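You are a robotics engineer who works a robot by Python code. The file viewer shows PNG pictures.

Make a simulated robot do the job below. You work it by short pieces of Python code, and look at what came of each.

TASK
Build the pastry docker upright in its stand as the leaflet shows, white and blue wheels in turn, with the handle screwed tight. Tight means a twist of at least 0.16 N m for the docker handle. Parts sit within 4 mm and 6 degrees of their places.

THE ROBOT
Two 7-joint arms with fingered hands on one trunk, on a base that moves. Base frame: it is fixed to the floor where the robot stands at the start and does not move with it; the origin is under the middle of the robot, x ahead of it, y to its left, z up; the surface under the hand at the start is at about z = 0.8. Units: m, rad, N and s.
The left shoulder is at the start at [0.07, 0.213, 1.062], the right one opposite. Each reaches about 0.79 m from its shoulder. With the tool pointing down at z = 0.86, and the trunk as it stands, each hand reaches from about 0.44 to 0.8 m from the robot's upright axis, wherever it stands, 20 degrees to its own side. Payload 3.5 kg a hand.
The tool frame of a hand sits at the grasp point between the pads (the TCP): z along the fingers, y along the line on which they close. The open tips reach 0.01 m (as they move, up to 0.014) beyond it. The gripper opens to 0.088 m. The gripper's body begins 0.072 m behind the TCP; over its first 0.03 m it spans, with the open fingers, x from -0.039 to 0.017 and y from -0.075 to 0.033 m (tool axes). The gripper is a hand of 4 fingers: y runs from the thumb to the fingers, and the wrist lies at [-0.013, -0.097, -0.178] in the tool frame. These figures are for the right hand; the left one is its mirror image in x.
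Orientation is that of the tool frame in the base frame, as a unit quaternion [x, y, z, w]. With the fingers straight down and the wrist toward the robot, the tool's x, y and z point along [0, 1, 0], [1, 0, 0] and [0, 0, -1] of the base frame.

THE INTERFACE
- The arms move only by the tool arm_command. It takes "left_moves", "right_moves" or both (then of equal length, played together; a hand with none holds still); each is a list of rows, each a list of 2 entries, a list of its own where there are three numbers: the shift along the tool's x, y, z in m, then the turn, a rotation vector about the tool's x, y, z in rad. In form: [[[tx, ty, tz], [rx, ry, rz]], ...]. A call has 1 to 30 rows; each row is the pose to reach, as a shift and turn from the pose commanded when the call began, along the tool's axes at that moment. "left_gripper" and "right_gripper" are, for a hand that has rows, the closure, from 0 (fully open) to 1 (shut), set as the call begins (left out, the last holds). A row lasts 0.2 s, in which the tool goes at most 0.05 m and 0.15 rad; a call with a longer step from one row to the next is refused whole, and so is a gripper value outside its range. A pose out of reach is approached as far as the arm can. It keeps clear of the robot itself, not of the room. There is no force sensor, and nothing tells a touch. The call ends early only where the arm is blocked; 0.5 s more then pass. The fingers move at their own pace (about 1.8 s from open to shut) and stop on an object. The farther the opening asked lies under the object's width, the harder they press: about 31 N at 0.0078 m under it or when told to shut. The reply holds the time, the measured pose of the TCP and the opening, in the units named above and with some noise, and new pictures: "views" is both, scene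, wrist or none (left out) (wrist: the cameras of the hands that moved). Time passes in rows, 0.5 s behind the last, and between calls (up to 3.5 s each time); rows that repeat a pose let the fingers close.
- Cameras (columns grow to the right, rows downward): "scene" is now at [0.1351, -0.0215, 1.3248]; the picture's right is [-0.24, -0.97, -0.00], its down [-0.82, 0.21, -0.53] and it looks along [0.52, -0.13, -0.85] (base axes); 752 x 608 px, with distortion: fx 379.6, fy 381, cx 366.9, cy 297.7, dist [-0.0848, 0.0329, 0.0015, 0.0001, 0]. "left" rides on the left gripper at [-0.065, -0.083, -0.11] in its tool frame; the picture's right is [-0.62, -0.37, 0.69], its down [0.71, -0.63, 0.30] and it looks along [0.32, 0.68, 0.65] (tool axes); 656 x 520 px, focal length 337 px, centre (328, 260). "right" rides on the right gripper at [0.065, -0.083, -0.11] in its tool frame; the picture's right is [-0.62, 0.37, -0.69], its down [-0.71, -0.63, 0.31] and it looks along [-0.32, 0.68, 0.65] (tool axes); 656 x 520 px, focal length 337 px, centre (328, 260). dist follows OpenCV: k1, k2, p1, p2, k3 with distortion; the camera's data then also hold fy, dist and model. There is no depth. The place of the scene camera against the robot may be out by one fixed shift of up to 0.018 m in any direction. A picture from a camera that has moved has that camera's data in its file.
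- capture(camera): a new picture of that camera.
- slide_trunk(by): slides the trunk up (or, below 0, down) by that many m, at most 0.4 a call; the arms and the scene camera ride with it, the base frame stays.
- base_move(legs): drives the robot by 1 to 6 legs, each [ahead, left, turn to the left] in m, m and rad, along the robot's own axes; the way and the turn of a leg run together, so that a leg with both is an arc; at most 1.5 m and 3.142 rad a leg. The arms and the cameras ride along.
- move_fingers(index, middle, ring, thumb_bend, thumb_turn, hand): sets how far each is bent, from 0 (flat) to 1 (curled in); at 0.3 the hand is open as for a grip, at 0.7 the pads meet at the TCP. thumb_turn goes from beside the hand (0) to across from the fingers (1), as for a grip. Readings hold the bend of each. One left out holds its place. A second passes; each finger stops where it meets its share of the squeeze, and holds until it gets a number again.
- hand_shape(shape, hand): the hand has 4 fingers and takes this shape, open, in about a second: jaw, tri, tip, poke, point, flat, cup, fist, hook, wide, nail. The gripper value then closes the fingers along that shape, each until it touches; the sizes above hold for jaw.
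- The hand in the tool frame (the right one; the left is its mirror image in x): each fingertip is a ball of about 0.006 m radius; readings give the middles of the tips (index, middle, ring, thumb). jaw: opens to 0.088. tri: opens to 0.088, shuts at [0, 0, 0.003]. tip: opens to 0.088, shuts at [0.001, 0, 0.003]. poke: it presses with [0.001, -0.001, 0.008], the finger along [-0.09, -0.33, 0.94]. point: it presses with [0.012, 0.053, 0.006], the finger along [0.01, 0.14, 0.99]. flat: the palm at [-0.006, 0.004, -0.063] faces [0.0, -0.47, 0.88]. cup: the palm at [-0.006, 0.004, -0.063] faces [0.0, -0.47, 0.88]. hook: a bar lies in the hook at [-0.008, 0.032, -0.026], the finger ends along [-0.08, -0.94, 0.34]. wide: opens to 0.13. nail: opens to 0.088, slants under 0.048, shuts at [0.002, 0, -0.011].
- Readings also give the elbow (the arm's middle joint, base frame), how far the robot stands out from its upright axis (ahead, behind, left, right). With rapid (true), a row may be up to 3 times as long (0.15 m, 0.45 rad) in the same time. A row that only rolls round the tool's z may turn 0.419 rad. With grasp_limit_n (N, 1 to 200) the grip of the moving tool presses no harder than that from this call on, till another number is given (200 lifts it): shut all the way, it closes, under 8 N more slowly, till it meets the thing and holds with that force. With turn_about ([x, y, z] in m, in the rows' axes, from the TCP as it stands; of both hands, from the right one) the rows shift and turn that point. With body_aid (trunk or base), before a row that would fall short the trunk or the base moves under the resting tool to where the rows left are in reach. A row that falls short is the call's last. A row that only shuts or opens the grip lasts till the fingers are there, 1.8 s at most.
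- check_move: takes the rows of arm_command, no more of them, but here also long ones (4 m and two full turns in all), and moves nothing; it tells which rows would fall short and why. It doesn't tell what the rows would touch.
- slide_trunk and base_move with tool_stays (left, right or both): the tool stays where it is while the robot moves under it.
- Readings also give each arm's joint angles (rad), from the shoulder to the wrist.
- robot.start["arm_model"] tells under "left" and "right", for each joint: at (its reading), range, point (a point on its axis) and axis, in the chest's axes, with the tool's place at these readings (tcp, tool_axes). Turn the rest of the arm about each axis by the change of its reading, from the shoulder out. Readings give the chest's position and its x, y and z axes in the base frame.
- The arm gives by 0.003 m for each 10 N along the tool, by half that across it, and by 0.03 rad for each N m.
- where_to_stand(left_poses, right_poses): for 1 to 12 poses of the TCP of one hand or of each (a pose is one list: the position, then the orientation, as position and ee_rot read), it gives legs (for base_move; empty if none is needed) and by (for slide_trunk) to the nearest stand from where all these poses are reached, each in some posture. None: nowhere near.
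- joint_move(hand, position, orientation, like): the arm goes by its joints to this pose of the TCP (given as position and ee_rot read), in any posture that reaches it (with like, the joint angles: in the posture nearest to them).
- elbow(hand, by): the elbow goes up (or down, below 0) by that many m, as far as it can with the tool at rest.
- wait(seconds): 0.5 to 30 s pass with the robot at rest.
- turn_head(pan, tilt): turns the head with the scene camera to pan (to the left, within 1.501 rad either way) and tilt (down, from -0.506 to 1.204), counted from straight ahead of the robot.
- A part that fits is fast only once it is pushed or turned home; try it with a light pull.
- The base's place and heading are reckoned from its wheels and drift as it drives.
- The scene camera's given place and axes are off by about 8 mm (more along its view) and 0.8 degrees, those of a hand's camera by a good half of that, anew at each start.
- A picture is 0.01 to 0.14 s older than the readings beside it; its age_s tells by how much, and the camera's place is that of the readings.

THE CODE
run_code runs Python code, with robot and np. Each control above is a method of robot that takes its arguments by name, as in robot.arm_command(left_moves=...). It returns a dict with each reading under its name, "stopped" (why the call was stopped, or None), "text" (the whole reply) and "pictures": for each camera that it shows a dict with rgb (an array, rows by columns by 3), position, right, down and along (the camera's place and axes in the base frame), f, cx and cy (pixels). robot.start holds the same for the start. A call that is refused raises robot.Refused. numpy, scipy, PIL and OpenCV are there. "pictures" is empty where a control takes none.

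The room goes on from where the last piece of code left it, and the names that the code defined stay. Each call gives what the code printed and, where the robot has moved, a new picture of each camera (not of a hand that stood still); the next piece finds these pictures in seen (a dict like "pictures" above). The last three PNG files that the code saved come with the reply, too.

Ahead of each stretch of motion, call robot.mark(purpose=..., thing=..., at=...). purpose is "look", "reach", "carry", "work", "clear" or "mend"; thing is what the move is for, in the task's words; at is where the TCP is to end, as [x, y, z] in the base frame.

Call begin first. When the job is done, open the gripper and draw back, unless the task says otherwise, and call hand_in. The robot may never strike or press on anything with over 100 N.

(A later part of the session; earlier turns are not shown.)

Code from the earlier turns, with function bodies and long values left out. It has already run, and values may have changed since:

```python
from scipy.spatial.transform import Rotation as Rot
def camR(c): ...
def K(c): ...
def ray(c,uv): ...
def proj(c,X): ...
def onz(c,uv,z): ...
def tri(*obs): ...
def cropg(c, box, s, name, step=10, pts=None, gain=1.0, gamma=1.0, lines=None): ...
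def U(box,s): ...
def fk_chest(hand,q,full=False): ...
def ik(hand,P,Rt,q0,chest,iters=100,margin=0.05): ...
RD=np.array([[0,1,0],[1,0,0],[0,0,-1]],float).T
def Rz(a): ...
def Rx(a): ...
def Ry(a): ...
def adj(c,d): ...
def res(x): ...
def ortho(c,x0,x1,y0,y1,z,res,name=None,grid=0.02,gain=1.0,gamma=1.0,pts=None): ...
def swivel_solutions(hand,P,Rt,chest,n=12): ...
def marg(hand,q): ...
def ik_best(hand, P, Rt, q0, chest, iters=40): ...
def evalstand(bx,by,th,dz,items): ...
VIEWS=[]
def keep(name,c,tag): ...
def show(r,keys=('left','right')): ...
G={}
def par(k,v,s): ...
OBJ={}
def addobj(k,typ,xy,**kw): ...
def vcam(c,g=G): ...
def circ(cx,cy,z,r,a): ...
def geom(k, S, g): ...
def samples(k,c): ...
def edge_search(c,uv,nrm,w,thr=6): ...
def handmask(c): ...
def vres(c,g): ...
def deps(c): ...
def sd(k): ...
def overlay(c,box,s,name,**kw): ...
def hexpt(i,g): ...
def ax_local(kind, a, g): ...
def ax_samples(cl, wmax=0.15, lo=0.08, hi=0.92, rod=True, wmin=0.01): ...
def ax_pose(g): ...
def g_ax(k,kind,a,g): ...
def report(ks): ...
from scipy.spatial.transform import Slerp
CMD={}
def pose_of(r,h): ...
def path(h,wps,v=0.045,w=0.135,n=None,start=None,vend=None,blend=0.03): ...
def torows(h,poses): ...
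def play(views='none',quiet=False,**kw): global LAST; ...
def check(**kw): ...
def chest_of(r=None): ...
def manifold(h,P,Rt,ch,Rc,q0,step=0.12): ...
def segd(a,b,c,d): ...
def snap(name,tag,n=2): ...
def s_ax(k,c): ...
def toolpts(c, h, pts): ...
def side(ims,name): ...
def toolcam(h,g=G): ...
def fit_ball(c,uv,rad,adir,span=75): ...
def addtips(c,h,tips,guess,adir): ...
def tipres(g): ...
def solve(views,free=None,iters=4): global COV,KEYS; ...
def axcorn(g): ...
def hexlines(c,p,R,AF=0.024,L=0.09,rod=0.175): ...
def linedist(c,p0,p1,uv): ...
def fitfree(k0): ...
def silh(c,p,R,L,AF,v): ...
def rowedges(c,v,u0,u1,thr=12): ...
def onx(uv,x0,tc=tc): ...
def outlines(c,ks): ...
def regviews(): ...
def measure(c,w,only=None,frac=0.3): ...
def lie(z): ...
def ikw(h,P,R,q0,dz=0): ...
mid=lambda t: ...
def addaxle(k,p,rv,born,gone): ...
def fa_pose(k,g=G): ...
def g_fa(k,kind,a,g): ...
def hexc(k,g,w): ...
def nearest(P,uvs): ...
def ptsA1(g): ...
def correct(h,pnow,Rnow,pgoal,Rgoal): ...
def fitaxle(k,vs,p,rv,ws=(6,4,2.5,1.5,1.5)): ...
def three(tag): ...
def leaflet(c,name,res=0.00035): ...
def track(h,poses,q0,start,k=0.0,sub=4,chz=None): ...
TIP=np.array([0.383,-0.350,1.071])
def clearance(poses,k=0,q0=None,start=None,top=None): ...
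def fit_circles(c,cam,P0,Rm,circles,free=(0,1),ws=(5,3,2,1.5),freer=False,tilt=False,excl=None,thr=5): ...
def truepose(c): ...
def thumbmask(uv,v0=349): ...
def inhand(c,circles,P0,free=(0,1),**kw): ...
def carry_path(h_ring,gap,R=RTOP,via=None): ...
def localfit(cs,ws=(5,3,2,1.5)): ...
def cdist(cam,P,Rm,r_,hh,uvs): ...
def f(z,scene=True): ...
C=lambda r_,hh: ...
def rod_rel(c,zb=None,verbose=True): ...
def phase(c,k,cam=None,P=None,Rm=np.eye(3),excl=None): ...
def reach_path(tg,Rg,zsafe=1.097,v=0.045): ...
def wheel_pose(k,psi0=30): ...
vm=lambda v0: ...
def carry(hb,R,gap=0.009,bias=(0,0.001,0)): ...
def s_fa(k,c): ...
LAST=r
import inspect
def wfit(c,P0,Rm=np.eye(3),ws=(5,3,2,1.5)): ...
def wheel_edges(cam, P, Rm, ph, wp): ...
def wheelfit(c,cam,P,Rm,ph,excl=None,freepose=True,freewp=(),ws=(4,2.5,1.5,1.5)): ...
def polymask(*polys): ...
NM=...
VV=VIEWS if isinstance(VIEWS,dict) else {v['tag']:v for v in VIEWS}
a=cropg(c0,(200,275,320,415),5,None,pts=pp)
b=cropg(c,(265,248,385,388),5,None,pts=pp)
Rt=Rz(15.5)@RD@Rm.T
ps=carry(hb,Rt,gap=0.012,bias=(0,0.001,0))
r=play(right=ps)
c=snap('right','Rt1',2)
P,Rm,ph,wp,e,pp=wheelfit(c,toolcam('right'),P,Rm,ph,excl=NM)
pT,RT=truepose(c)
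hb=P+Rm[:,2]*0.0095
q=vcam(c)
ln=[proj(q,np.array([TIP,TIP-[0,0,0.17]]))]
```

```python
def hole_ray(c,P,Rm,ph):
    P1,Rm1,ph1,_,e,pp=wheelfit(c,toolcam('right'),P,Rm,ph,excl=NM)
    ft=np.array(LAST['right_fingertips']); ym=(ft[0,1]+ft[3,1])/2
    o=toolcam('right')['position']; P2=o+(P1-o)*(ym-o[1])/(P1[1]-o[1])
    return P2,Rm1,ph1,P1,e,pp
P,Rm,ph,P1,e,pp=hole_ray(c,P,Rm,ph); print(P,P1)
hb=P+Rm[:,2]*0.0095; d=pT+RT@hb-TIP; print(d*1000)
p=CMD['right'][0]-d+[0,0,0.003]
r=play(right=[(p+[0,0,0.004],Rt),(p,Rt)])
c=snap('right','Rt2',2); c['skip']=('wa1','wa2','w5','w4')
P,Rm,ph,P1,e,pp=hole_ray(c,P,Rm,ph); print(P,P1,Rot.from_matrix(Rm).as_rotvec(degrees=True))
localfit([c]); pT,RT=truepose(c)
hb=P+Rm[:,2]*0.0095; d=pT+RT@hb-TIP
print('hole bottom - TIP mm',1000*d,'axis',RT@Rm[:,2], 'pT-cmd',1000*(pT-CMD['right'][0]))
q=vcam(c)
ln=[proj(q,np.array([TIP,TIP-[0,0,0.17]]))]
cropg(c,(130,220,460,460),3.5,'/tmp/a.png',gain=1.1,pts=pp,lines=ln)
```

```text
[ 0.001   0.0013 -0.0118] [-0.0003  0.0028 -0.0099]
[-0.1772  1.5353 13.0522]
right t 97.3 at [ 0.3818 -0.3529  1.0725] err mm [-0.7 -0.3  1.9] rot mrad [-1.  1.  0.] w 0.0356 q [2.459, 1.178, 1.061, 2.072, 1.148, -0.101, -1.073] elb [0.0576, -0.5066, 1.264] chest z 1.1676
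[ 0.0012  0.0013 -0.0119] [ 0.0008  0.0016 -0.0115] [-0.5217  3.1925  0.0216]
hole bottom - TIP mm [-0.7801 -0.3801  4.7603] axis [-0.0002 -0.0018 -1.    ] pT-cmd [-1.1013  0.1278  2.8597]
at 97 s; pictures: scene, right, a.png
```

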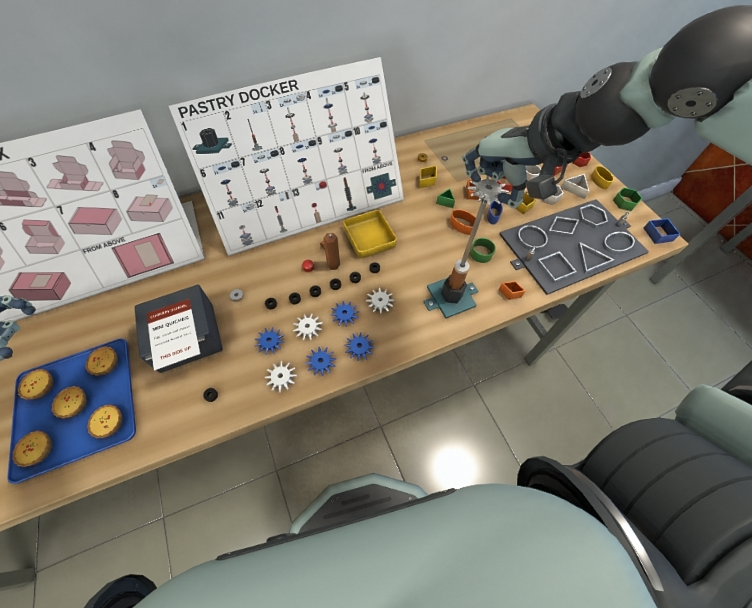

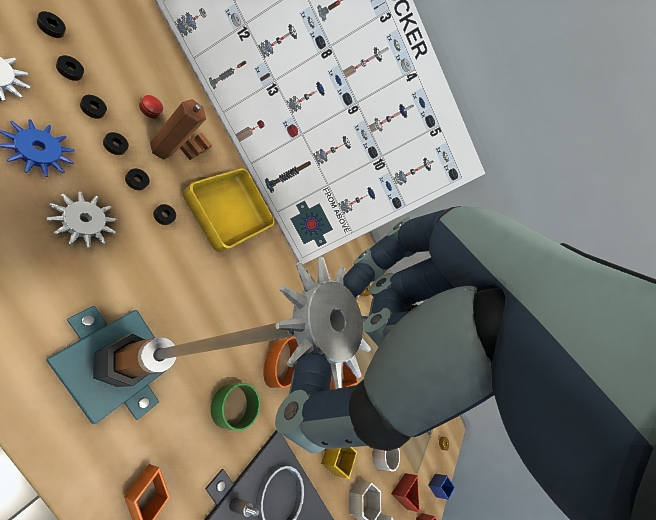

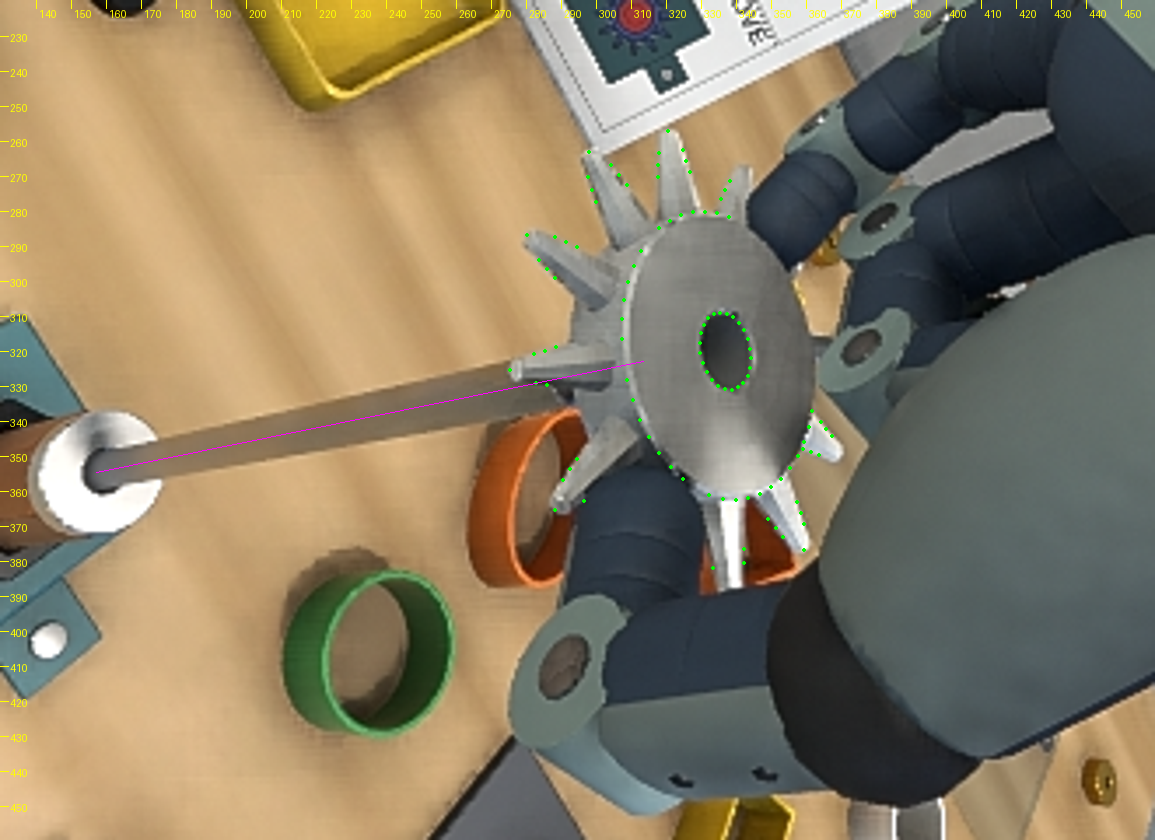

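```python
p=CMD['right'][0]+[0.0007,0.0003,0]
r=play(right=[(p-[0,0,z],Rt) for z in (0.003,0.006,0.009,0.012)])
c=snap('right','Rt3',2); c['skip']=('wa1','wa2','w5','w4')
P,Rm,ph,P1,e,pp=hole_ray(c,P,Rm,ph); print(P,P1,Rot.from_matrix(Rm).as_rotvec(degrees=True))
localfit([c]); pT,RT=truepose(c)
hb=P+Rm[:,2]*0.0095; d=pT+RT@hb-TIP
print('hole bottom - TIP mm',1000*d,'axis',RT@Rm[:,2], 'pT-cmd',1000*(pT-CMD['right'][0]))
q=vcam(c)
ln=[proj(q,np.array([TIP,TIP-[0,0,0.17]]))]
cropg(c,(230,240,420,420),5,'/tmp/a.png',gain=1.3,lines=ln)
```

```text
right t 98.7 at [ 0.3831 -0.3528  1.0598] err mm [-0.1 -0.5  1.2] rot mrad [-1.  1.  0.] w 0.0353 q [2.435, 1.189, 1.044, 2.084, 1.121, -0.068, -1.077] elb [0.0572, -0.5044, 1.26] chest z 1.1675
[ 0.0013  0.0005 -0.0127] [ 0.0008  0.0011 -0.0119] [-0.9319  4.733   0.0289]
hole bottom - TIP mm [-0.6636 -0.0658 -8.1138] axis [-0.0004  0.0261 -0.9997] pT-cmd [-0.88   -0.0537  1.2158]
at 99 s; pictures: scene, right, a.png
```

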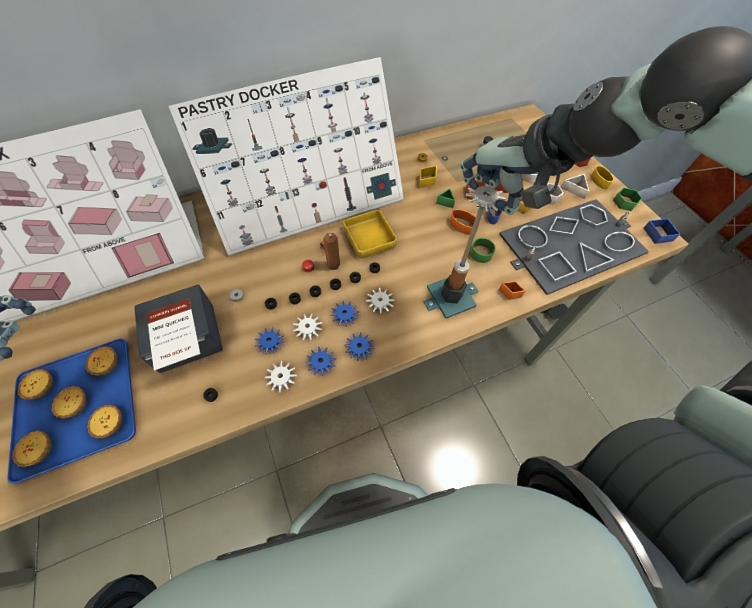

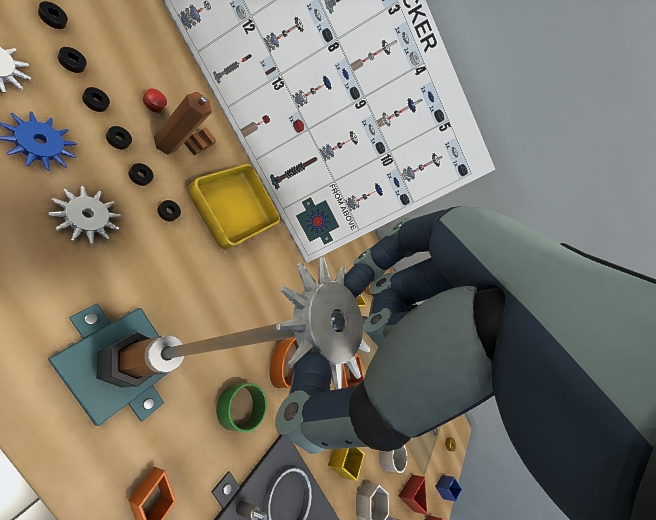

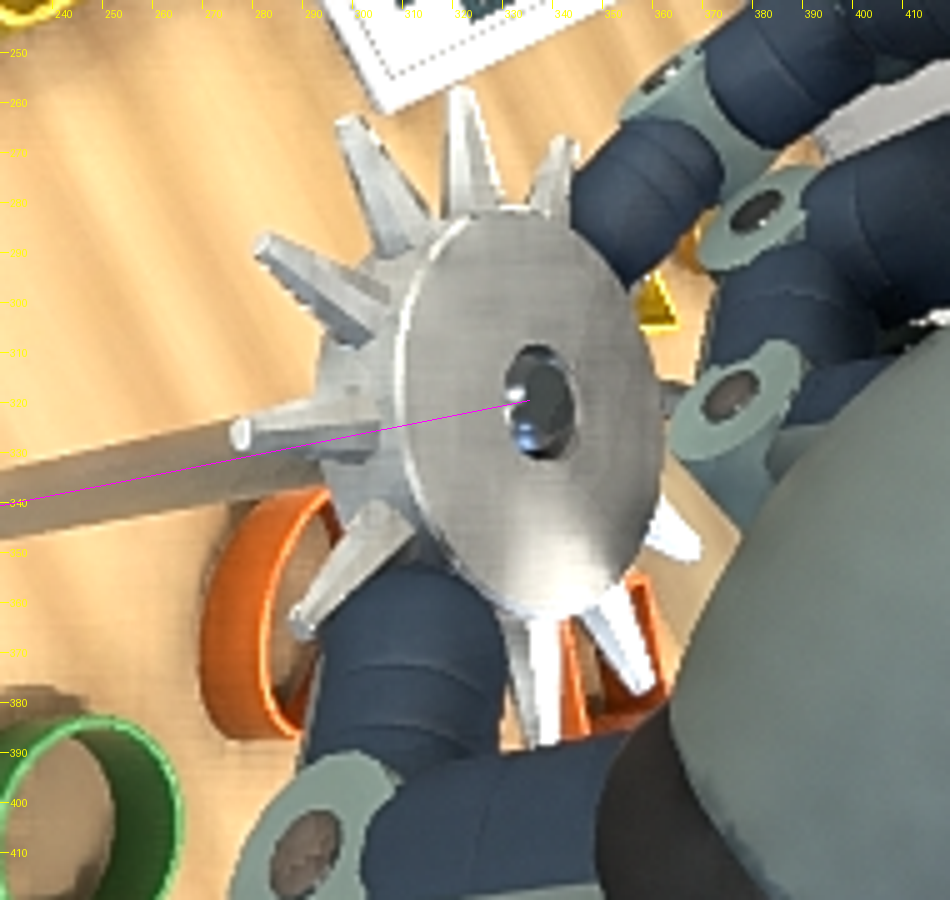

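```python
tc=toolcam('right')
def onx(uv,x):
    o=tc['position']; X=onz(tc,uv,0.0); d=X-o; return o+d*(x-o[0])/d[0]
for nm,uv,x in (('thumb IP side (0.635)',(291,411),0.008),('thumb IP lowest',(275,418),0.008),('thumb IP side(0.46)',(288.5,429),0.008),('index DIP',(362,254),0.009),('index PIP',(396,225),0.011),('index DIP .46',(367,250),0.009),('index PIP .46',(404,220),0.011),('mid DIP',(376,319),0.0),('mid PIP',(381,282),0.001),('index ball',(353,284),0.0006),('thumb ball',(313,368),0.0016)):
    print(nm,np.round(1000*onx(uv,x),1))
print(proj(tc,np.array(LAST['right_fingertips'])))
cropg(c,(250,180,520,480),4,'/tmp/a.png',gain=1.5,pts=proj(tc,np.array(LAST['right_fingertips'])))
s=robot.capture(camera='scene')
from PIL import Image
im=Image.fromarray(s['pictures']['scene']['rgb']).crop((440,110,600,230)).resize((1120,840),Image.BICUBIC); im.save('/tmp/b.png')
print({k:v for k,v in G.items() if k[0] in 'hc' or k.startswith('wa') or k.startswith('tr')})
print(OBJ.keys())
```

```text
thumb IP side (0.635) [  8.  -43.1 -20.3]
thumb IP lowest [  8.  -45.3 -14. ]
thumb IP side(0.46) [  8.  -48.6 -23. ]
index DIP [  9.   32.  -19.5]
index PIP [ 11.   41.1 -36.9]
index DIP .46 [  9.   33.7 -21.8]
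index PIP .46 [ 11.   42.4 -40.7]
mid DIP [  0.   -2.7 -32.8]
mid PIP [  1.   17.7 -29.2]
index ball [  0.6  24.  -10.7]
thumb ball [  1.6 -22.4 -11.7]
[[350.3721 283.826 ]
 [418.3206 325.4333]
 [456.133  354.1547]
 [311.9552 368.7763]]
{'wa1x': np.float64(0.5541), 'wa1y': np.float64(0.0465), 'wa2x': np.float64(0.5582), 'wa2y': np.float64(-0.0106), 'waR': np.float64(0.013), 'waH': np.float64(0.005), 'hAF': np.float64(0.023705339211188604), 'hL': np.float64(0.08765836764820899)}
dict_keys(['s1', 's2', 's3', 's4', 's5', 's6', 's7', 'wa1', 'wa2', 'w1', 'b2', 'b3', 'w4', 'b1', 'w2', 'b4', 'w3', 'st', 'ax', 'A1', 'A2', 'A3', 'A4', 'A5', 'A6', 'A7', 'w5'])
at 99 s; pictures: a.png, b.png
```

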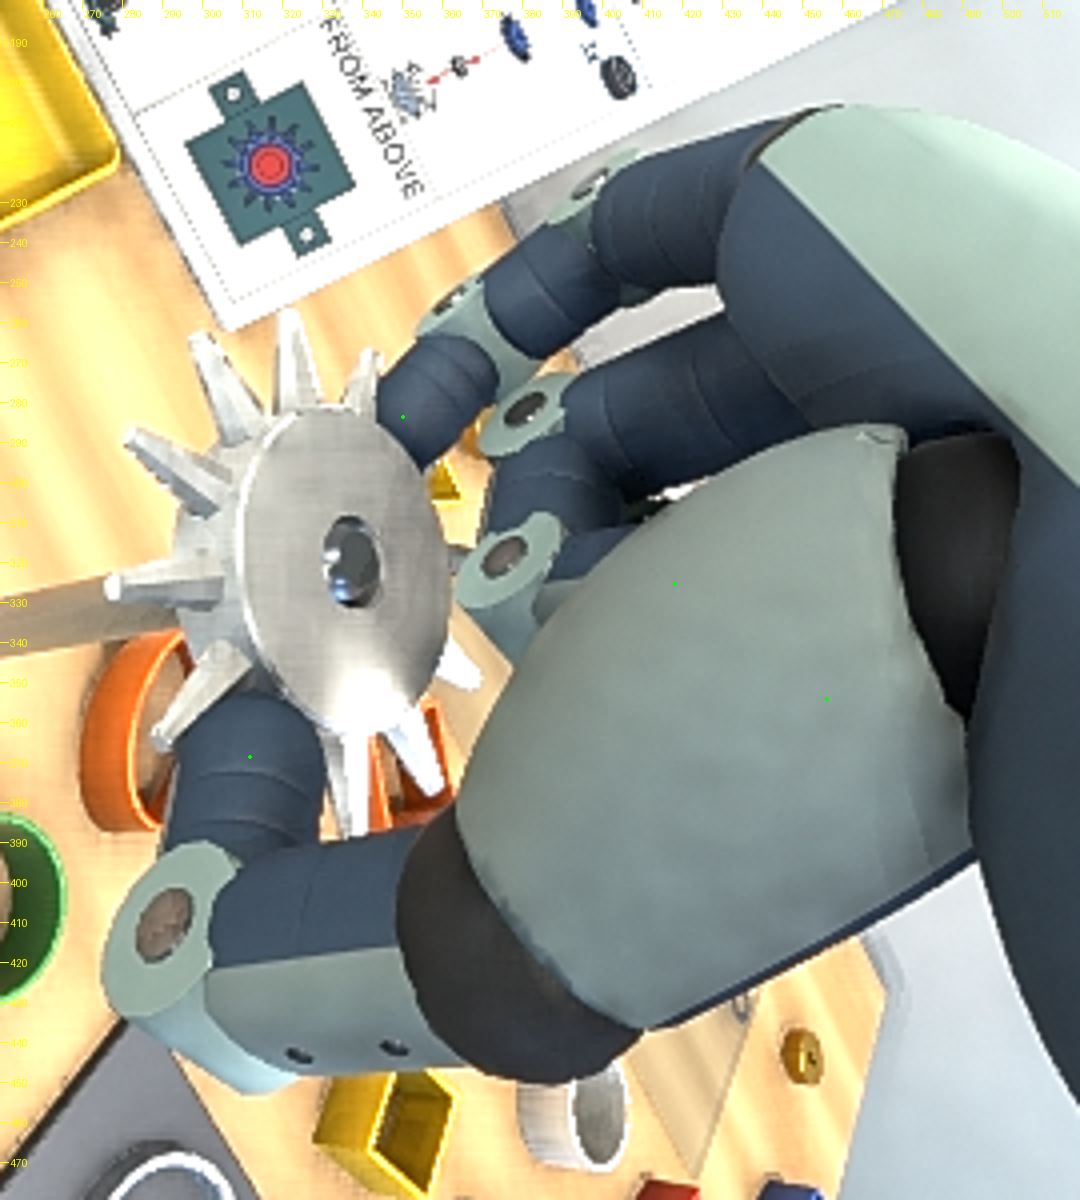

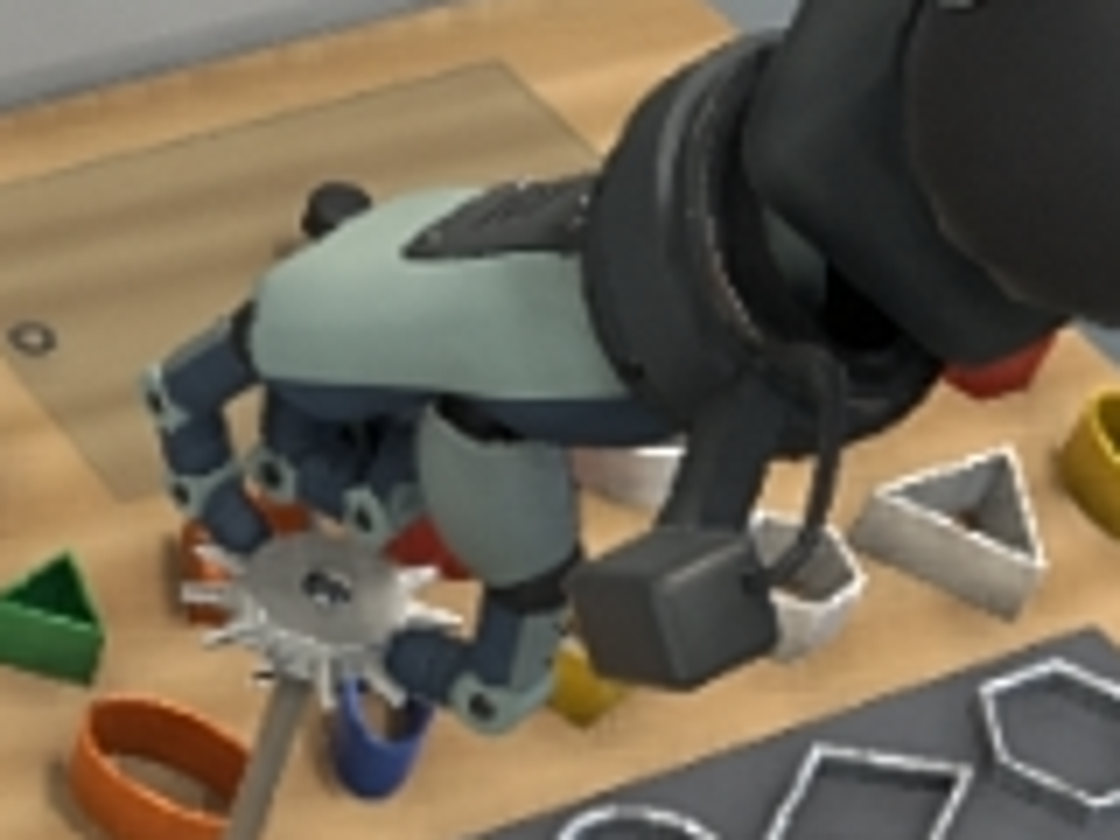

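```python
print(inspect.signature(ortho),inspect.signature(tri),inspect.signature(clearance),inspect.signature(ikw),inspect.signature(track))
a=cropg(VV['Rt3'],(130,80,300,260),4,None,gain=1.2)
b=cropg(VV['Rn2'],(330,60,500,240),4,None,gain=1.2)
im=Image.new('RGB',(a.width*2,a.height)); im.paste(a,(0,0)); im.paste(b,(a.width,0)); im.save('/tmp/a.png') if False else None
```

```text
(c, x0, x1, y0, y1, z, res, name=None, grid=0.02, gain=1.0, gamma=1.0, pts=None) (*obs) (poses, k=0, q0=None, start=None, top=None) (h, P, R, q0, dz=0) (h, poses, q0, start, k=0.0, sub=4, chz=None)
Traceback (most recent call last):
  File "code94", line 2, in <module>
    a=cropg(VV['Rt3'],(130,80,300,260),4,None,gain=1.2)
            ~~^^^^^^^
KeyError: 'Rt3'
at 99 s; pictures: none, as the robot has not moved
```

```python
def VW(tag): return [v for v in (VIEWS.values() if isinstance(VIEWS,dict) else VIEWS) if v['tag']==tag][-1]
a=cropg(VW('Rt3'),(130,80,300,260),4,None,gain=1.2)
b=cropg(VW('Rn2'),(330,60,500,240),4,None,gain=1.2)
im=Image.new('RGB',(a.width*2,a.height)); im.paste(a,(0,0)); im.paste(b,(a.width,0)); im.save('/tmp/a.png')
ortho(vcam(VW('Rt3')) | {'rgb':VW('Rt3')['rgb']},0.46,0.66,-0.34,-0.08,0.826,0.00025,'/tmp/b.png')
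```

```text
at 99 s; pictures: a.png, b.png
```

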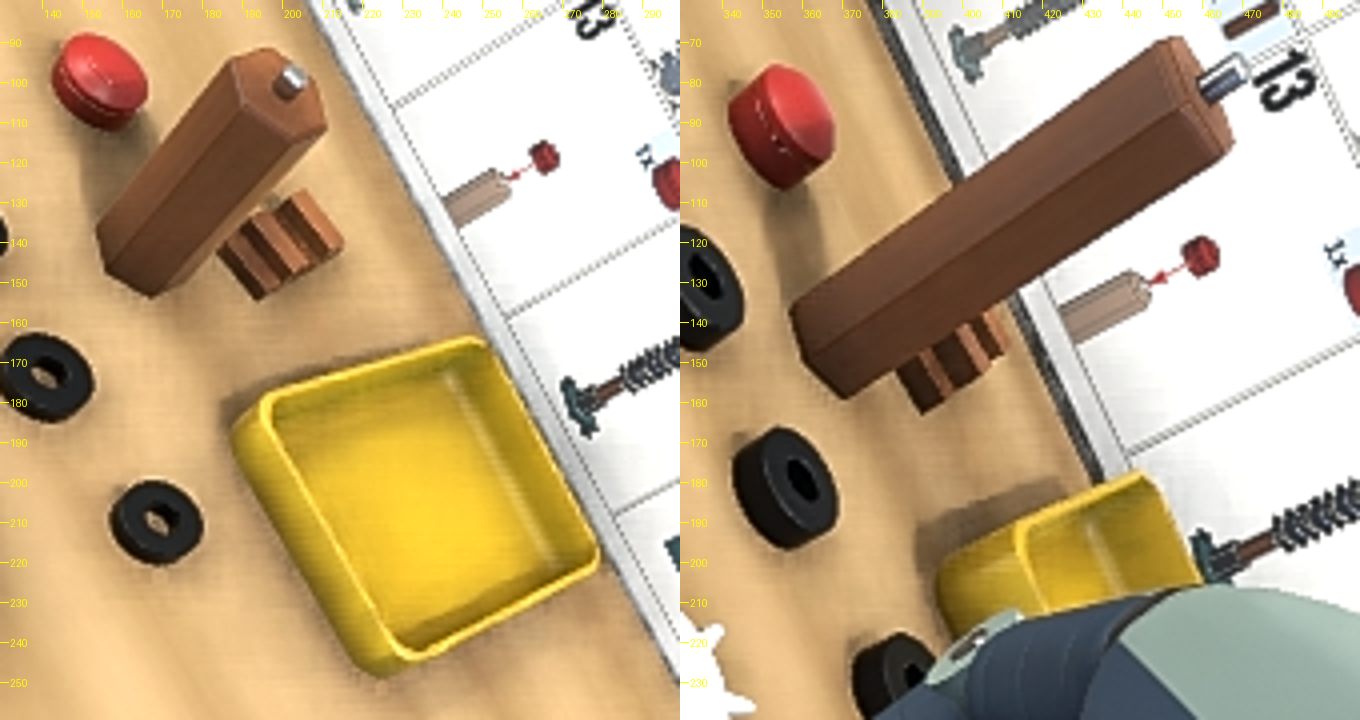

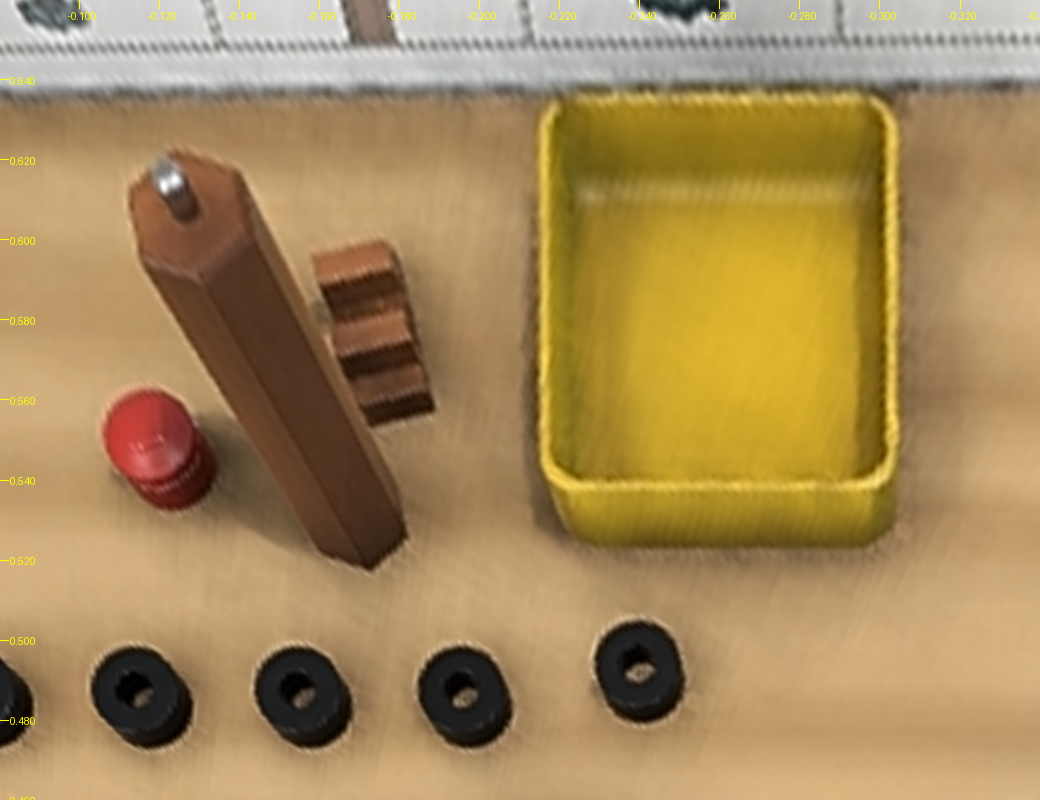

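```python
q1,q2=vcam(VW('Rt3')),vcam(VW('Rn2'))
print('tray corner near',tri((q1,(195.5,179)),(q2,(413.5,191))))
print('tray corner far',tri((q1,(246.5,164)),(q2,(443.5,178))))
print('peg top',tri((q1,(203,98.5)),(q2,(469,77))))
for z in (G['zt'],):
    print('handle foot',[np.round(onz(q1,u,z),4) for u in ((153.5,138),(156,147.5),(167,153.5))],[np.round(onz(q2,u,z),4) for u in ((356.5,138),(360,151),(370.5,159))])
    print('tray foot',np.round(onz(q1,(200,214),z),4))
HS=np.array([(0,-22.5,-11,7),(0,-33,-16,7.5),(0,-43,-20,8),(0,-42,-40,9),(0,-38,-65,18),(0.5,23,-10,7),(2,31,-19,7),(3,36,-28,7),(4,40,-37,7.5),(6,33,-55,8),(8,24,-72,10),(-6,18,-29,7),(-7,-3,-33,7),(-7,22,-50,8),(-8,24,-68,10),(-21,14,-35,7),(-21,-5,-38,7),(-23,19,-52,8),(-27,22,-70,11),(-27,10,-85,12),(-27,-10,-95,12),(-27,-35,-100,12),(8,10,-90,12),(65,-83,-110,22)])/1000
def hand_clear(P,R,skip=(),extra=0.0):
    X=HS[:,:3].copy(); X[:4,1]-=extra; X[5:9,1]+=extra*np.array([1,.6,.4,.3]); X=X@R.T+P; r=HS[:,3]; zt=G['zt']; out={}
    def cyl(xy,rad,h):
        dr=np.linalg.norm(X[:,:2]-xy,axis=1)-rad; dz=X[:,2]-(zt+h)
        return (np.where((dr>0)&(dz>0),np.hypot(dr,dz),np.maximum(dr,dz))-r).min()
    for k in ('s1','s2','s3','s4','s5','s6','s7'):
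        if k not in skip: out[k]=cyl([G[k+'x'],G[k+'y']],0.0112,0.008)
    for k in ('w1','w2','w3','b1','b2','b3','b4'):
        if k not in skip: out[k]=min(cyl([G[k+'x'],G[k+'y']],0.017,0.010),cyl([G[k+'x'],G[k+'y']],0.028,0.0075))
    if 'h' not in skip: out['h']=cyl([0.546,-0.160],0.0137,0.097)
    if 'cap' not in skip: out['cap']=cyl([0.561,-0.110],0.012,0.018)
    d=np.abs(X-[0.588,-0.26,zt])-[0.05,0.046,0.028]; out['tray']=(np.linalg.norm(np.maximum(d,0),axis=1)+np.minimum(d.max(1),0)-r).min()
    d=np.abs(X-[0.495,0.15,zt])-[0.058,0.055,0.072]; out['box']=(np.linalg.norm(np.maximum(d,0),axis=1)+np.minimum(d.max(1),0)-r).min()
    k=min(out,key=out.get); return k,round(1000*out[k],1)
for k in ('s6','s5','s4','s3','s2','s1','s7'):
    P_=np.array([G[k+'x'],G[k+'y'],0.797])
    print(k,[(psi,)+hand_clear(P_,Rz(psi)@RD,skip=(k,)) for psi in (-60,-45,-30,-15,0,15,30,45,60)])
```

```text
tray corner near (array([ 0.5433, -0.2157,  0.825 ]), [array([-0. , -0.2]), array([0. , 0.3])])
tray corner far (array([ 0.6304, -0.2152,  0.8238]), [array([0. , 0.2]), array([-0. , -0.2])])
peg top (array([ 0.5462, -0.1604,  0.897 ]), [array([0.1, 0.3]), array([-0. , -0.4])])
handle foot [array([ 0.5382, -0.1513,  0.8011]), array([ 0.5346, -0.1627,  0.8011]), array([ 0.5437, -0.1719,  0.8011])] [array([ 0.5372, -0.1515,  0.8011]), array([ 0.5329, -0.1637,  0.8011]), array([ 0.5442, -0.1724,  0.8011])]
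tray foot [ 0.5411 -0.2515  0.8011]
s6 [(-60, 's5', np.float64(2.0)), (-45, 'tray', np.float64(-2.2)), (-30, 'tray', np.float64(-6.5)), (-15, 'tray', np.float64(-9.4)), (0, 'tray', np.float64(-9.8)), (15, 'tray', np.float64(-7.8)), (30, 'tray', np.float64(-3.5)), (45, 'tray', np.float64(1.9)), (60, 'tray', np.float64(1.5))]
s5 [(-60, 's4', np.float64(3.8)), (-45, 'tray', np.float64(2.6)), (-30, 'tray', np.float64(2.3)), (-15, 'tray', np.float64(11.0)), (0, 'w3', np.float64(4.2)), (15, 'h', np.float64(-2.6)), (30, 'h', np.float64(-4.7)), (45, 'h', np.float64(1.3)), (60, 'h', np.float64(3.0))]
s4 [(-60, 's3', np.float64(3.8)), (-45, 'h', np.float64(-0.5)), (-30, 'h', np.float64(-9.4)), (-15, 'h', np.float64(-10.4)), (0, 'h', np.float64(-2.1)), (15, 'h', np.float64(-3.7)), (30, 'h', np.float64(-9.2)), (45, 'h', np.float64(-8.2)), (60, 'h', np.float64(-4.3))]
s3 [(-60, 's2', np.float64(3.9)), (-45, 'w2', np.float64(7.1)), (-30, 'w2', np.float64(4.4)), (-15, 'w2', np.float64(6.5)), (0, 'cap', np.float64(10.6)), (15, 'b4', np.float64(4.9)), (30, 'b4', np.float64(3.5)), (45, 'b4', np.float64(6.6)), (60, 's4', np.float64(3.9))]
s2 [(-60, 's3', np.float64(7.9)), (-45, 's3', np.float64(13.6)), (-30, 'w2', np.float64(8.1)), (-15, 'w2', np.float64(1.5)), (0, 'w2', np.float64(0.4)), (15, 'w2', np.float64(0.5)), (30, 'w2', np.float64(4.4)), (45, 's1', np.float64(10.3)), (60, 's3', np.float64(4.0))]
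s1 [(-60, 'box', np.float64(12.2)), (-45, 'box', np.float64(12.2)), (-30, 'b1', np.float64(6.6)), (-15, 'b1', np.float64(4.9)), (0, 'b1', np.float64(8.0)), (15, 'b1', np.float64(15.4)), (30, 'w2', np.float64(15.2)), (45, 's2', np.float64(10.3)), (60, 's2', np.float64(2.0))]
s7 [(-60, 'box', np.float64(38.6)), (-45, 'box', np.float64(30.9)), (-30, 'box', np.float64(25.4)), (-15, 'box', np.float64(22.4)), (0, 'box', np.float64(22.0)), (15, 'box', np.float64(24.4)), (30, 'box', np.float64(26.0)), (45, 'box', np.float64(23.9)), (60, 'box', np.float64(24.2))]
at 99 s; pictures: none, as the robot has not moved
```

```python
for k,psis in (('s5',(-15,)),('s6',(-45,-55,-65)),('s4',(-50,-60,-70)),('s3',(0,)),('s2',(-40,45)),('s1',(20,)),('s7',(45,))):
    for psi in psis:
        tg=np.array([G[k+'x'],G[k+'y'],0.797]); ps=reach_path(tg,Rz(psi)@RD)
        print(k,psi,len(ps),clearance(ps,k=0.3)[0], hand_clear(tg,Rz(psi)@RD,skip=(k,'s5','s3')))
print(robot.start['arm_model']['right'] if False else [j['range'] for j in robot.start['arm_model']['right']['joints']] if 'joints' in robot.start['arm_model']['right'] else robot.start['arm_model']['right'].keys())
```

```text
s5 -15 14 min arm-axle 0.106, end q [ 1.68  0.24  0.86  1.55  0.79  0.52 -0.16] elbow [ 0.28 -0.32  1.18] margin 0.31 err 0.0002 ('tray', np.float64(11.0))
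s6 -45 17 min arm-axle 0.126, end q [1.7  0.06 0.74 1.34 1.04 0.3  0.42] elbow [ 0.29 -0.27  1.18] margin 0.19 err 0.0002 ('tray', np.float64(-2.2))
s6 -55 19 min arm-axle 0.146, end q [ 1.69 -0.04  0.66  1.24  1.09  0.15  0.6 ] elbow [ 0.29 -0.24  1.18] margin 0.16 err 0.0002 ('tray', np.float64(1.0))
s6 -65 20 min arm-axle 0.163, end q [ 1.68 -0.14  0.59  1.12  1.13 -0.02  0.74] elbow [ 0.29 -0.22  1.18] margin 0.13 err 0.0002 ('h', np.float64(-1.7))
s4 -50 19 min arm-axle 0.201, end q [ 1.68 -0.26  0.68  1.18  1.13  0.09  0.66] elbow [ 0.29 -0.18  1.18] margin 0.14 err 0.0002 ('h', np.float64(1.9))
s4 -60 20 min arm-axle 0.204, end q [ 1.64 -0.34  0.62  1.03  1.19 -0.07  0.76] elbow [ 0.29 -0.16  1.16] margin 0.06 err 0.0002 ('h', np.float64(5.6))
s4 -70 22 min arm-axle 0.206, end q [ 1.51 -0.37  0.75  0.71  1.38 -0.04  0.67] elbow [ 0.28 -0.14  1.13] margin 0.03 err 0.0002 ('h', np.float64(9.2))
s3 0 14 min arm-axle 0.138, end q [ 1.65  0.11  0.91  1.5   0.71  0.49 -0.35] elbow [ 0.29 -0.28  1.17] margin 0.31 err 0.0002 ('cap', np.float64(10.6))
s2 -40 18 min arm-axle 0.211, end q [ 1.56 -0.37  0.88  0.96  1.24  0.23  0.42] elbow [ 0.28 -0.14  1.15] margin 0.03 err 0.0002 ('w2', np.float64(14.5))
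s2 45 15 min arm-axle 0.108, end q [ 1.56  0.22  1.    1.37  0.38  0.07 -1.31] elbow [ 0.28 -0.31  1.15] margin 0.31 err 0.0002 ('s1', np.float64(10.3))
s1 20 16 min arm-axle 0.162, end q [ 1.59 -0.02  0.97  1.32  0.57  0.34 -0.72] elbow [ 0.29 -0.24  1.16] margin 0.31 err 0.0002 ('w2', np.float64(17.1))
s7 45 18 min arm-axle 0.216, end q [ 1.55 -0.26  1.05  1.5   0.59  0.45 -0.83] elbow [ 0.29 -0.17  1.15] margin 0.14 err 0.0002 ('box', np.float64(23.9))
dict_keys(['at', 'range', 'point', 'axis', 'slides', 'tcp', 'tool_axes'])
at 99 s; pictures: none, as the robot has not moved
```

```python
def leave_to(tg,Rg,hover=0.022,zsafe=1.088,v=0.045):
    p0,R0_=CMD['right']; tg=np.array(tg); d=tg-p0; d[2]=0; L=np.linalg.norm(d); u=d/L
    a=np.array([p0[0],p0[1],zsafe+0.008]); b=p0+u*0.075; b[2]=zsafe
    c=tg.copy(); c[2]=0.92 if L>0.22 else 0.97
    m=tg-u*min(0.3*L,L-0.11); m[2]=1.01
    w_=[(a,R0_),(b,None)]+([(m,None)] if L>0.22 else [])+[(c,Rg),(tg+[0,0,hover],Rg)]
    # spread the turn over the way between a and c
    Ps=np.array([x[0] for x in w_]); s=np.r_[0,np.cumsum(np.linalg.norm(np.diff(Ps,axis=0),axis=1))]; s=np.clip(s/s[-2],0,1)
    sl=Slerp([0,1],Rot.from_matrix([R0_,Rg]))
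    w_=[(Ps[i],sl(s[i]).as_matrix()) for i in range(len(Ps))]
    return path('right',w_,v=v,blend=0.025)
p=CMD['right'][0]+[0.0004,0,0]
r=play(right=[(p-[0,0,z],Rt) for z in (0.005,0.010)])
k='s5'; RG=Rz(-15)@RD; tg=np.array([G[k+'x'],G[k+'y'],0.797])
ps=leave_to(tg,RG); print(len(ps),clearance(ps,k=0.3)[0])
robot.mark(purpose='clear',thing='white wheel',at=[0.383,-0.352,1.096])
r=play(right=[CMD['right']]*2,right_gripper=0.43)
c=snap('right','Rt4',1)
cropg(c,(100,220,460,460),3,'/tmp/a.png',gain=1.1)
```

```text
right t 99.4 at [ 0.382  -0.3518  1.0486] err mm [-1.6  0.5  0. ] rot mrad [-1.  1.  0.] w 0.0355 q [2.417, 1.199, 1.031, 2.098, 1.1, -0.044, -1.08] elb [0.0589, -0.5075, 1.2566] chest z 1.1676
12 min arm-axle 0.111, end q [ 1.73  0.25  0.88  1.59  0.83  0.49 -0.14] elbow [ 0.28 -0.32  1.2 ] margin 0.32 err 0.0001
right t 100.6 at [ 0.3817 -0.3518  1.0491] err mm [-1.9  0.5  0.5] rot mrad [-1.  1.  0.] w 0.0495 q [2.417, 1.199, 1.031, 2.098, 1.1, -0.044, -1.08] elb [0.0589, -0.5075, 1.2566] chest z 1.1676
at 101 s; pictures: scene, right, a.png
```

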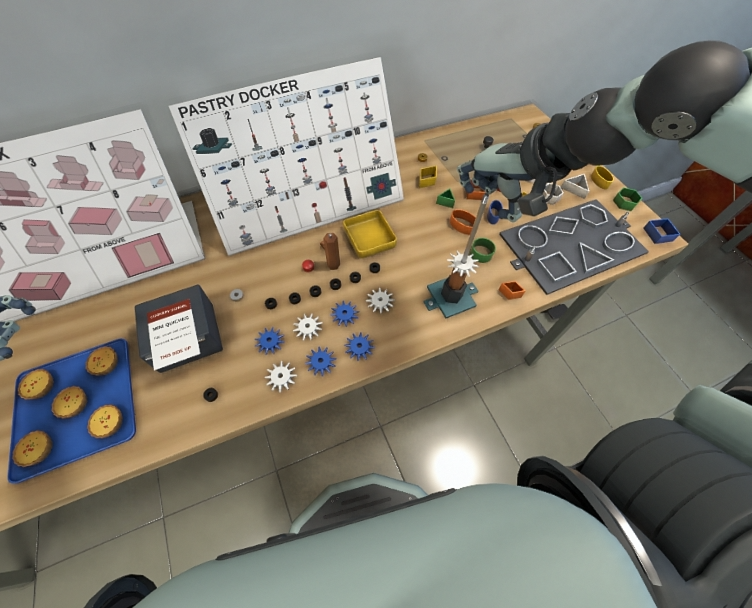

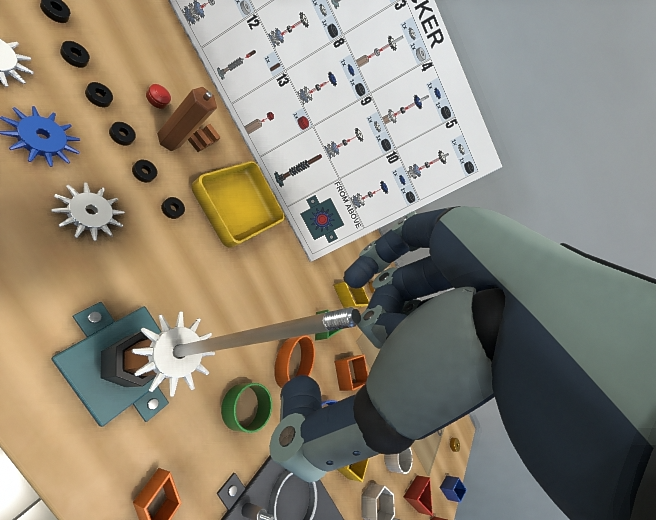

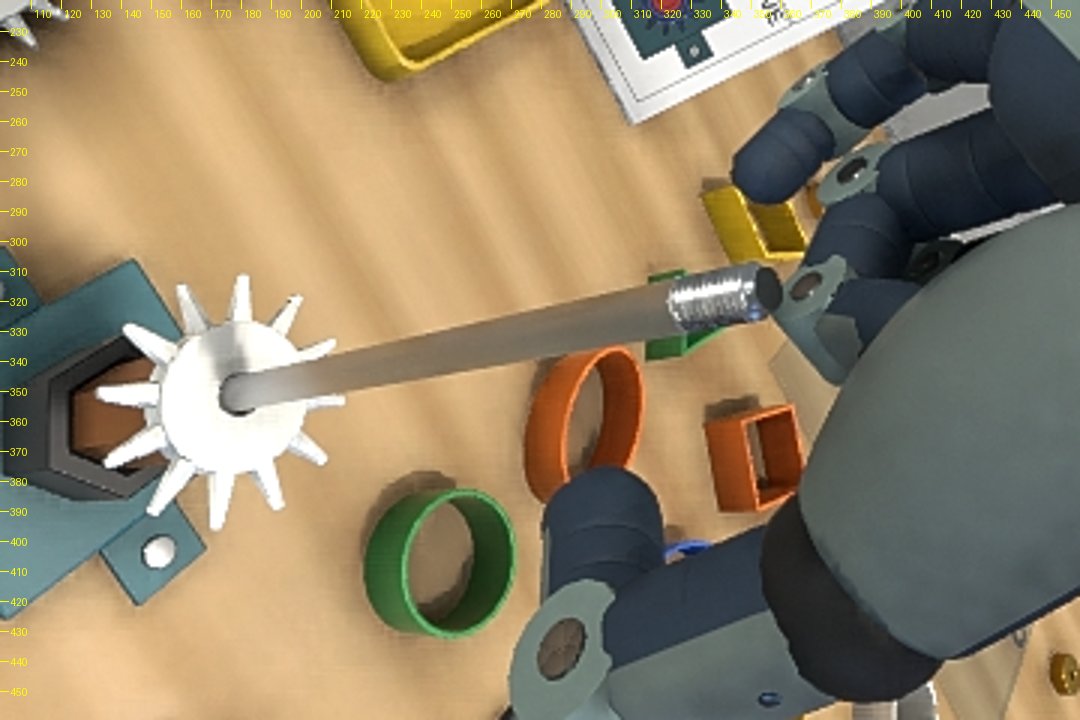

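```python
WMIN=0.035
SK=['wa1','wa2','w5','w4']
c['skip']=tuple(SK); localfit([c]); q=vcam(c)
rodmask=polymask([(172,343),(360,305),(360,328),(176,359)])
P_,Rm_,ph_,_,e,pp=wheelfit(c,q,[0.383,-0.350,0.912],np.diag([1,-1,-1.]),0.0,excl=rodmask); print(P_,Rm_[:,2],np.degrees(ph_),e)
robot.mark(purpose='reach',thing='spacer',at=list(map(float,tg)))
r=play(right=ps,right_gripper=0.64)
SPC=[(0.01115,0,0,360),(0.00475,0,0,360)]
def see_part(k,tag,circles,h,excl=None):
    c=snap('right',tag,2); c['skip']=tuple(SK+[k]); localfit([c]); pT,RT=truepose(c); q=vcam(c)
    P,_,rad,e,pp=fit_circles(c,q,[G[k+'x'],G[k+'y'],G['zt']+h],np.eye(3),circles,free=(0,1),excl=excl,ws=(3,2,1.5))
    print(k,'at',P,'map diff',np.round(1000*(P[:2]-[G[k+'x'],G[k+'y']]),1),'e',round(e,2),'tool',np.round(1000*RT.T@(P-pT),1),'pT-cmd',np.round(1000*(pT-CMD['right'][0]),1),'tips',LAST['right_fingertips'][0],LAST['right_fingertips'][3])
    return c,P,pT,RT,pp
c,P,pT,RT,pp=see_part(k,'Rs5',SPC,0.008)
cropg(c,(220,220,440,440),5,'/tmp/a.png',gain=1.5,pts=pp)
```

```text
[ 0.3836 -0.3508  0.9145] [ 0.0228 -0.0345 -0.9991] 0.19829827474068681 0.3346396230486237
right t 103.5 at [ 0.4982 -0.19    0.8187] err mm [ 0.1 -0.3 -0.3] rot mrad [2. 4. 4.] w 0.0314 q [1.707, 0.291, 0.929, 1.597, 0.855, 0.522, -0.178] elb [0.277, -0.3312, 1.189] chest z 1.1693
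s5 at [ 0.498  -0.1895  0.8091] map diff [-0.   0.2] e 0.39 tool [ 0.2 -1.3 10.7] pT-cmd [ 1.2 -0.4  0.8] tips [0.0014, 0.0222, -0.011] [0.0012, -0.0228, -0.0105]
at 103 s; pictures: scene, right, a.png
```

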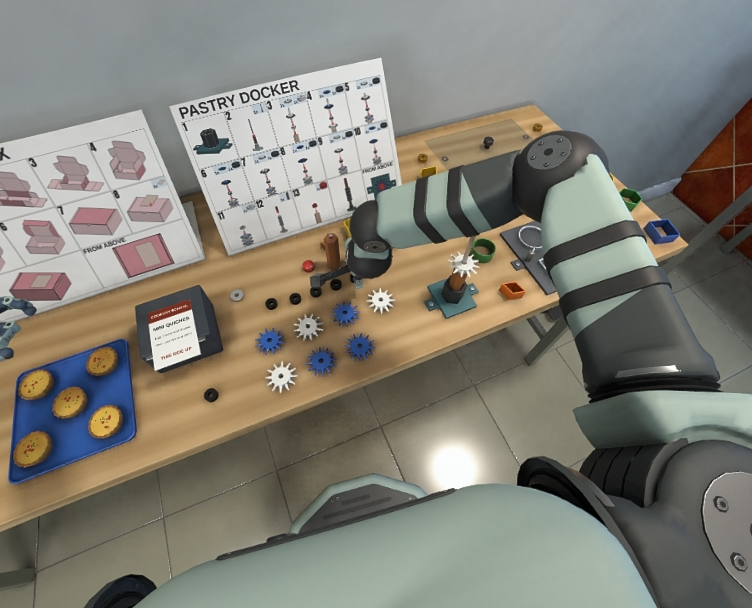

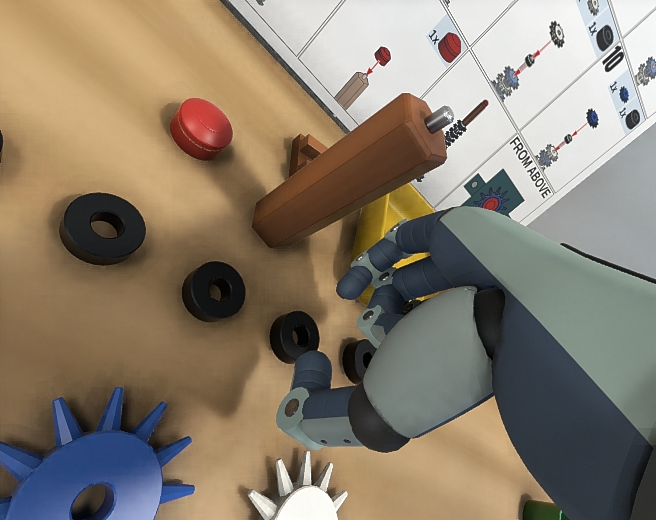

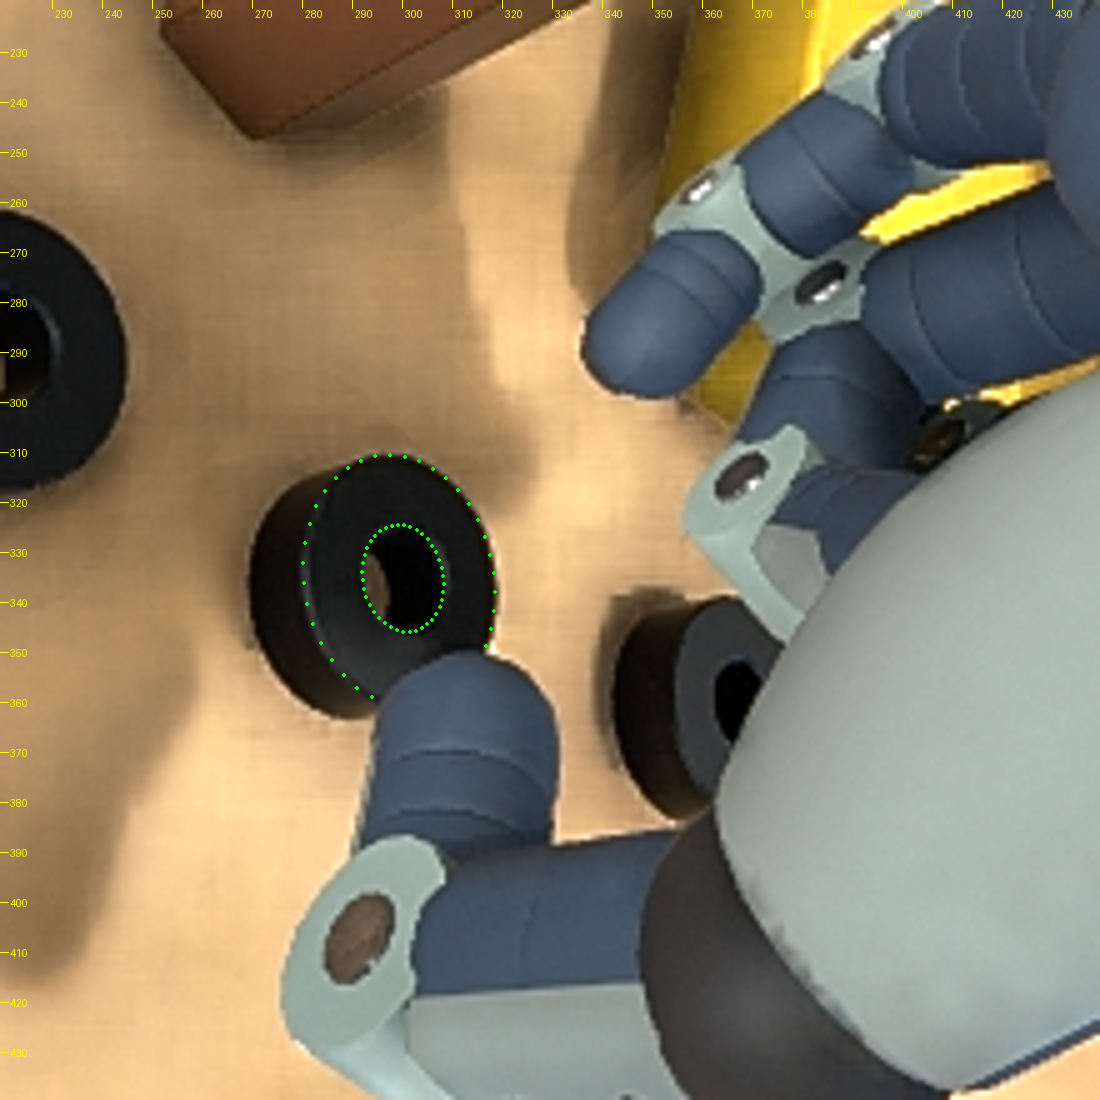

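```python
def sink(P,pT,RT,want=(0.0015,-0.0003),z=0.7957):
    R=CMD['right'][1]; d=P-(pT+RT@[want[0],want[1],0]); p=CMD['right'][0]+[d[0],d[1],0]; p[2]=z
    return play(right=[(p+[0,0,0.011],R),(p+[0,0,0.003],R),(p,R)])
G[k+'x'],G[k+'y']=P[:2]
r=sink(P,pT,RT)
c,P,pT,RT,pp=see_part(k,'Rs5b',SPC,0.008)
cropg(c,(240,230,440,430),5,'/tmp/a.png',gain=1.7,pts=pp)
```

```text
right t 104.3 at [ 0.4978 -0.1901  0.7963] err mm [1.1 0.5 0.6] rot mrad [0. 3. 4.] w 0.0314 q [1.66, 0.278, 0.899, 1.562, 0.805, 0.545, -0.195] elb [0.2792, -0.3265, 1.176] chest z 1.1692
s5 at [ 0.4977 -0.1893  0.8091] map diff [-0.3  0.2] e 0.45 tool [  1.   -0.3 -12.2] pT-cmd [1.  0.3 1.2] tips [0.0014, 0.0222, -0.011] [0.0012, -0.0228, -0.0105]
at 104 s; pictures: scene, right, a.png
```

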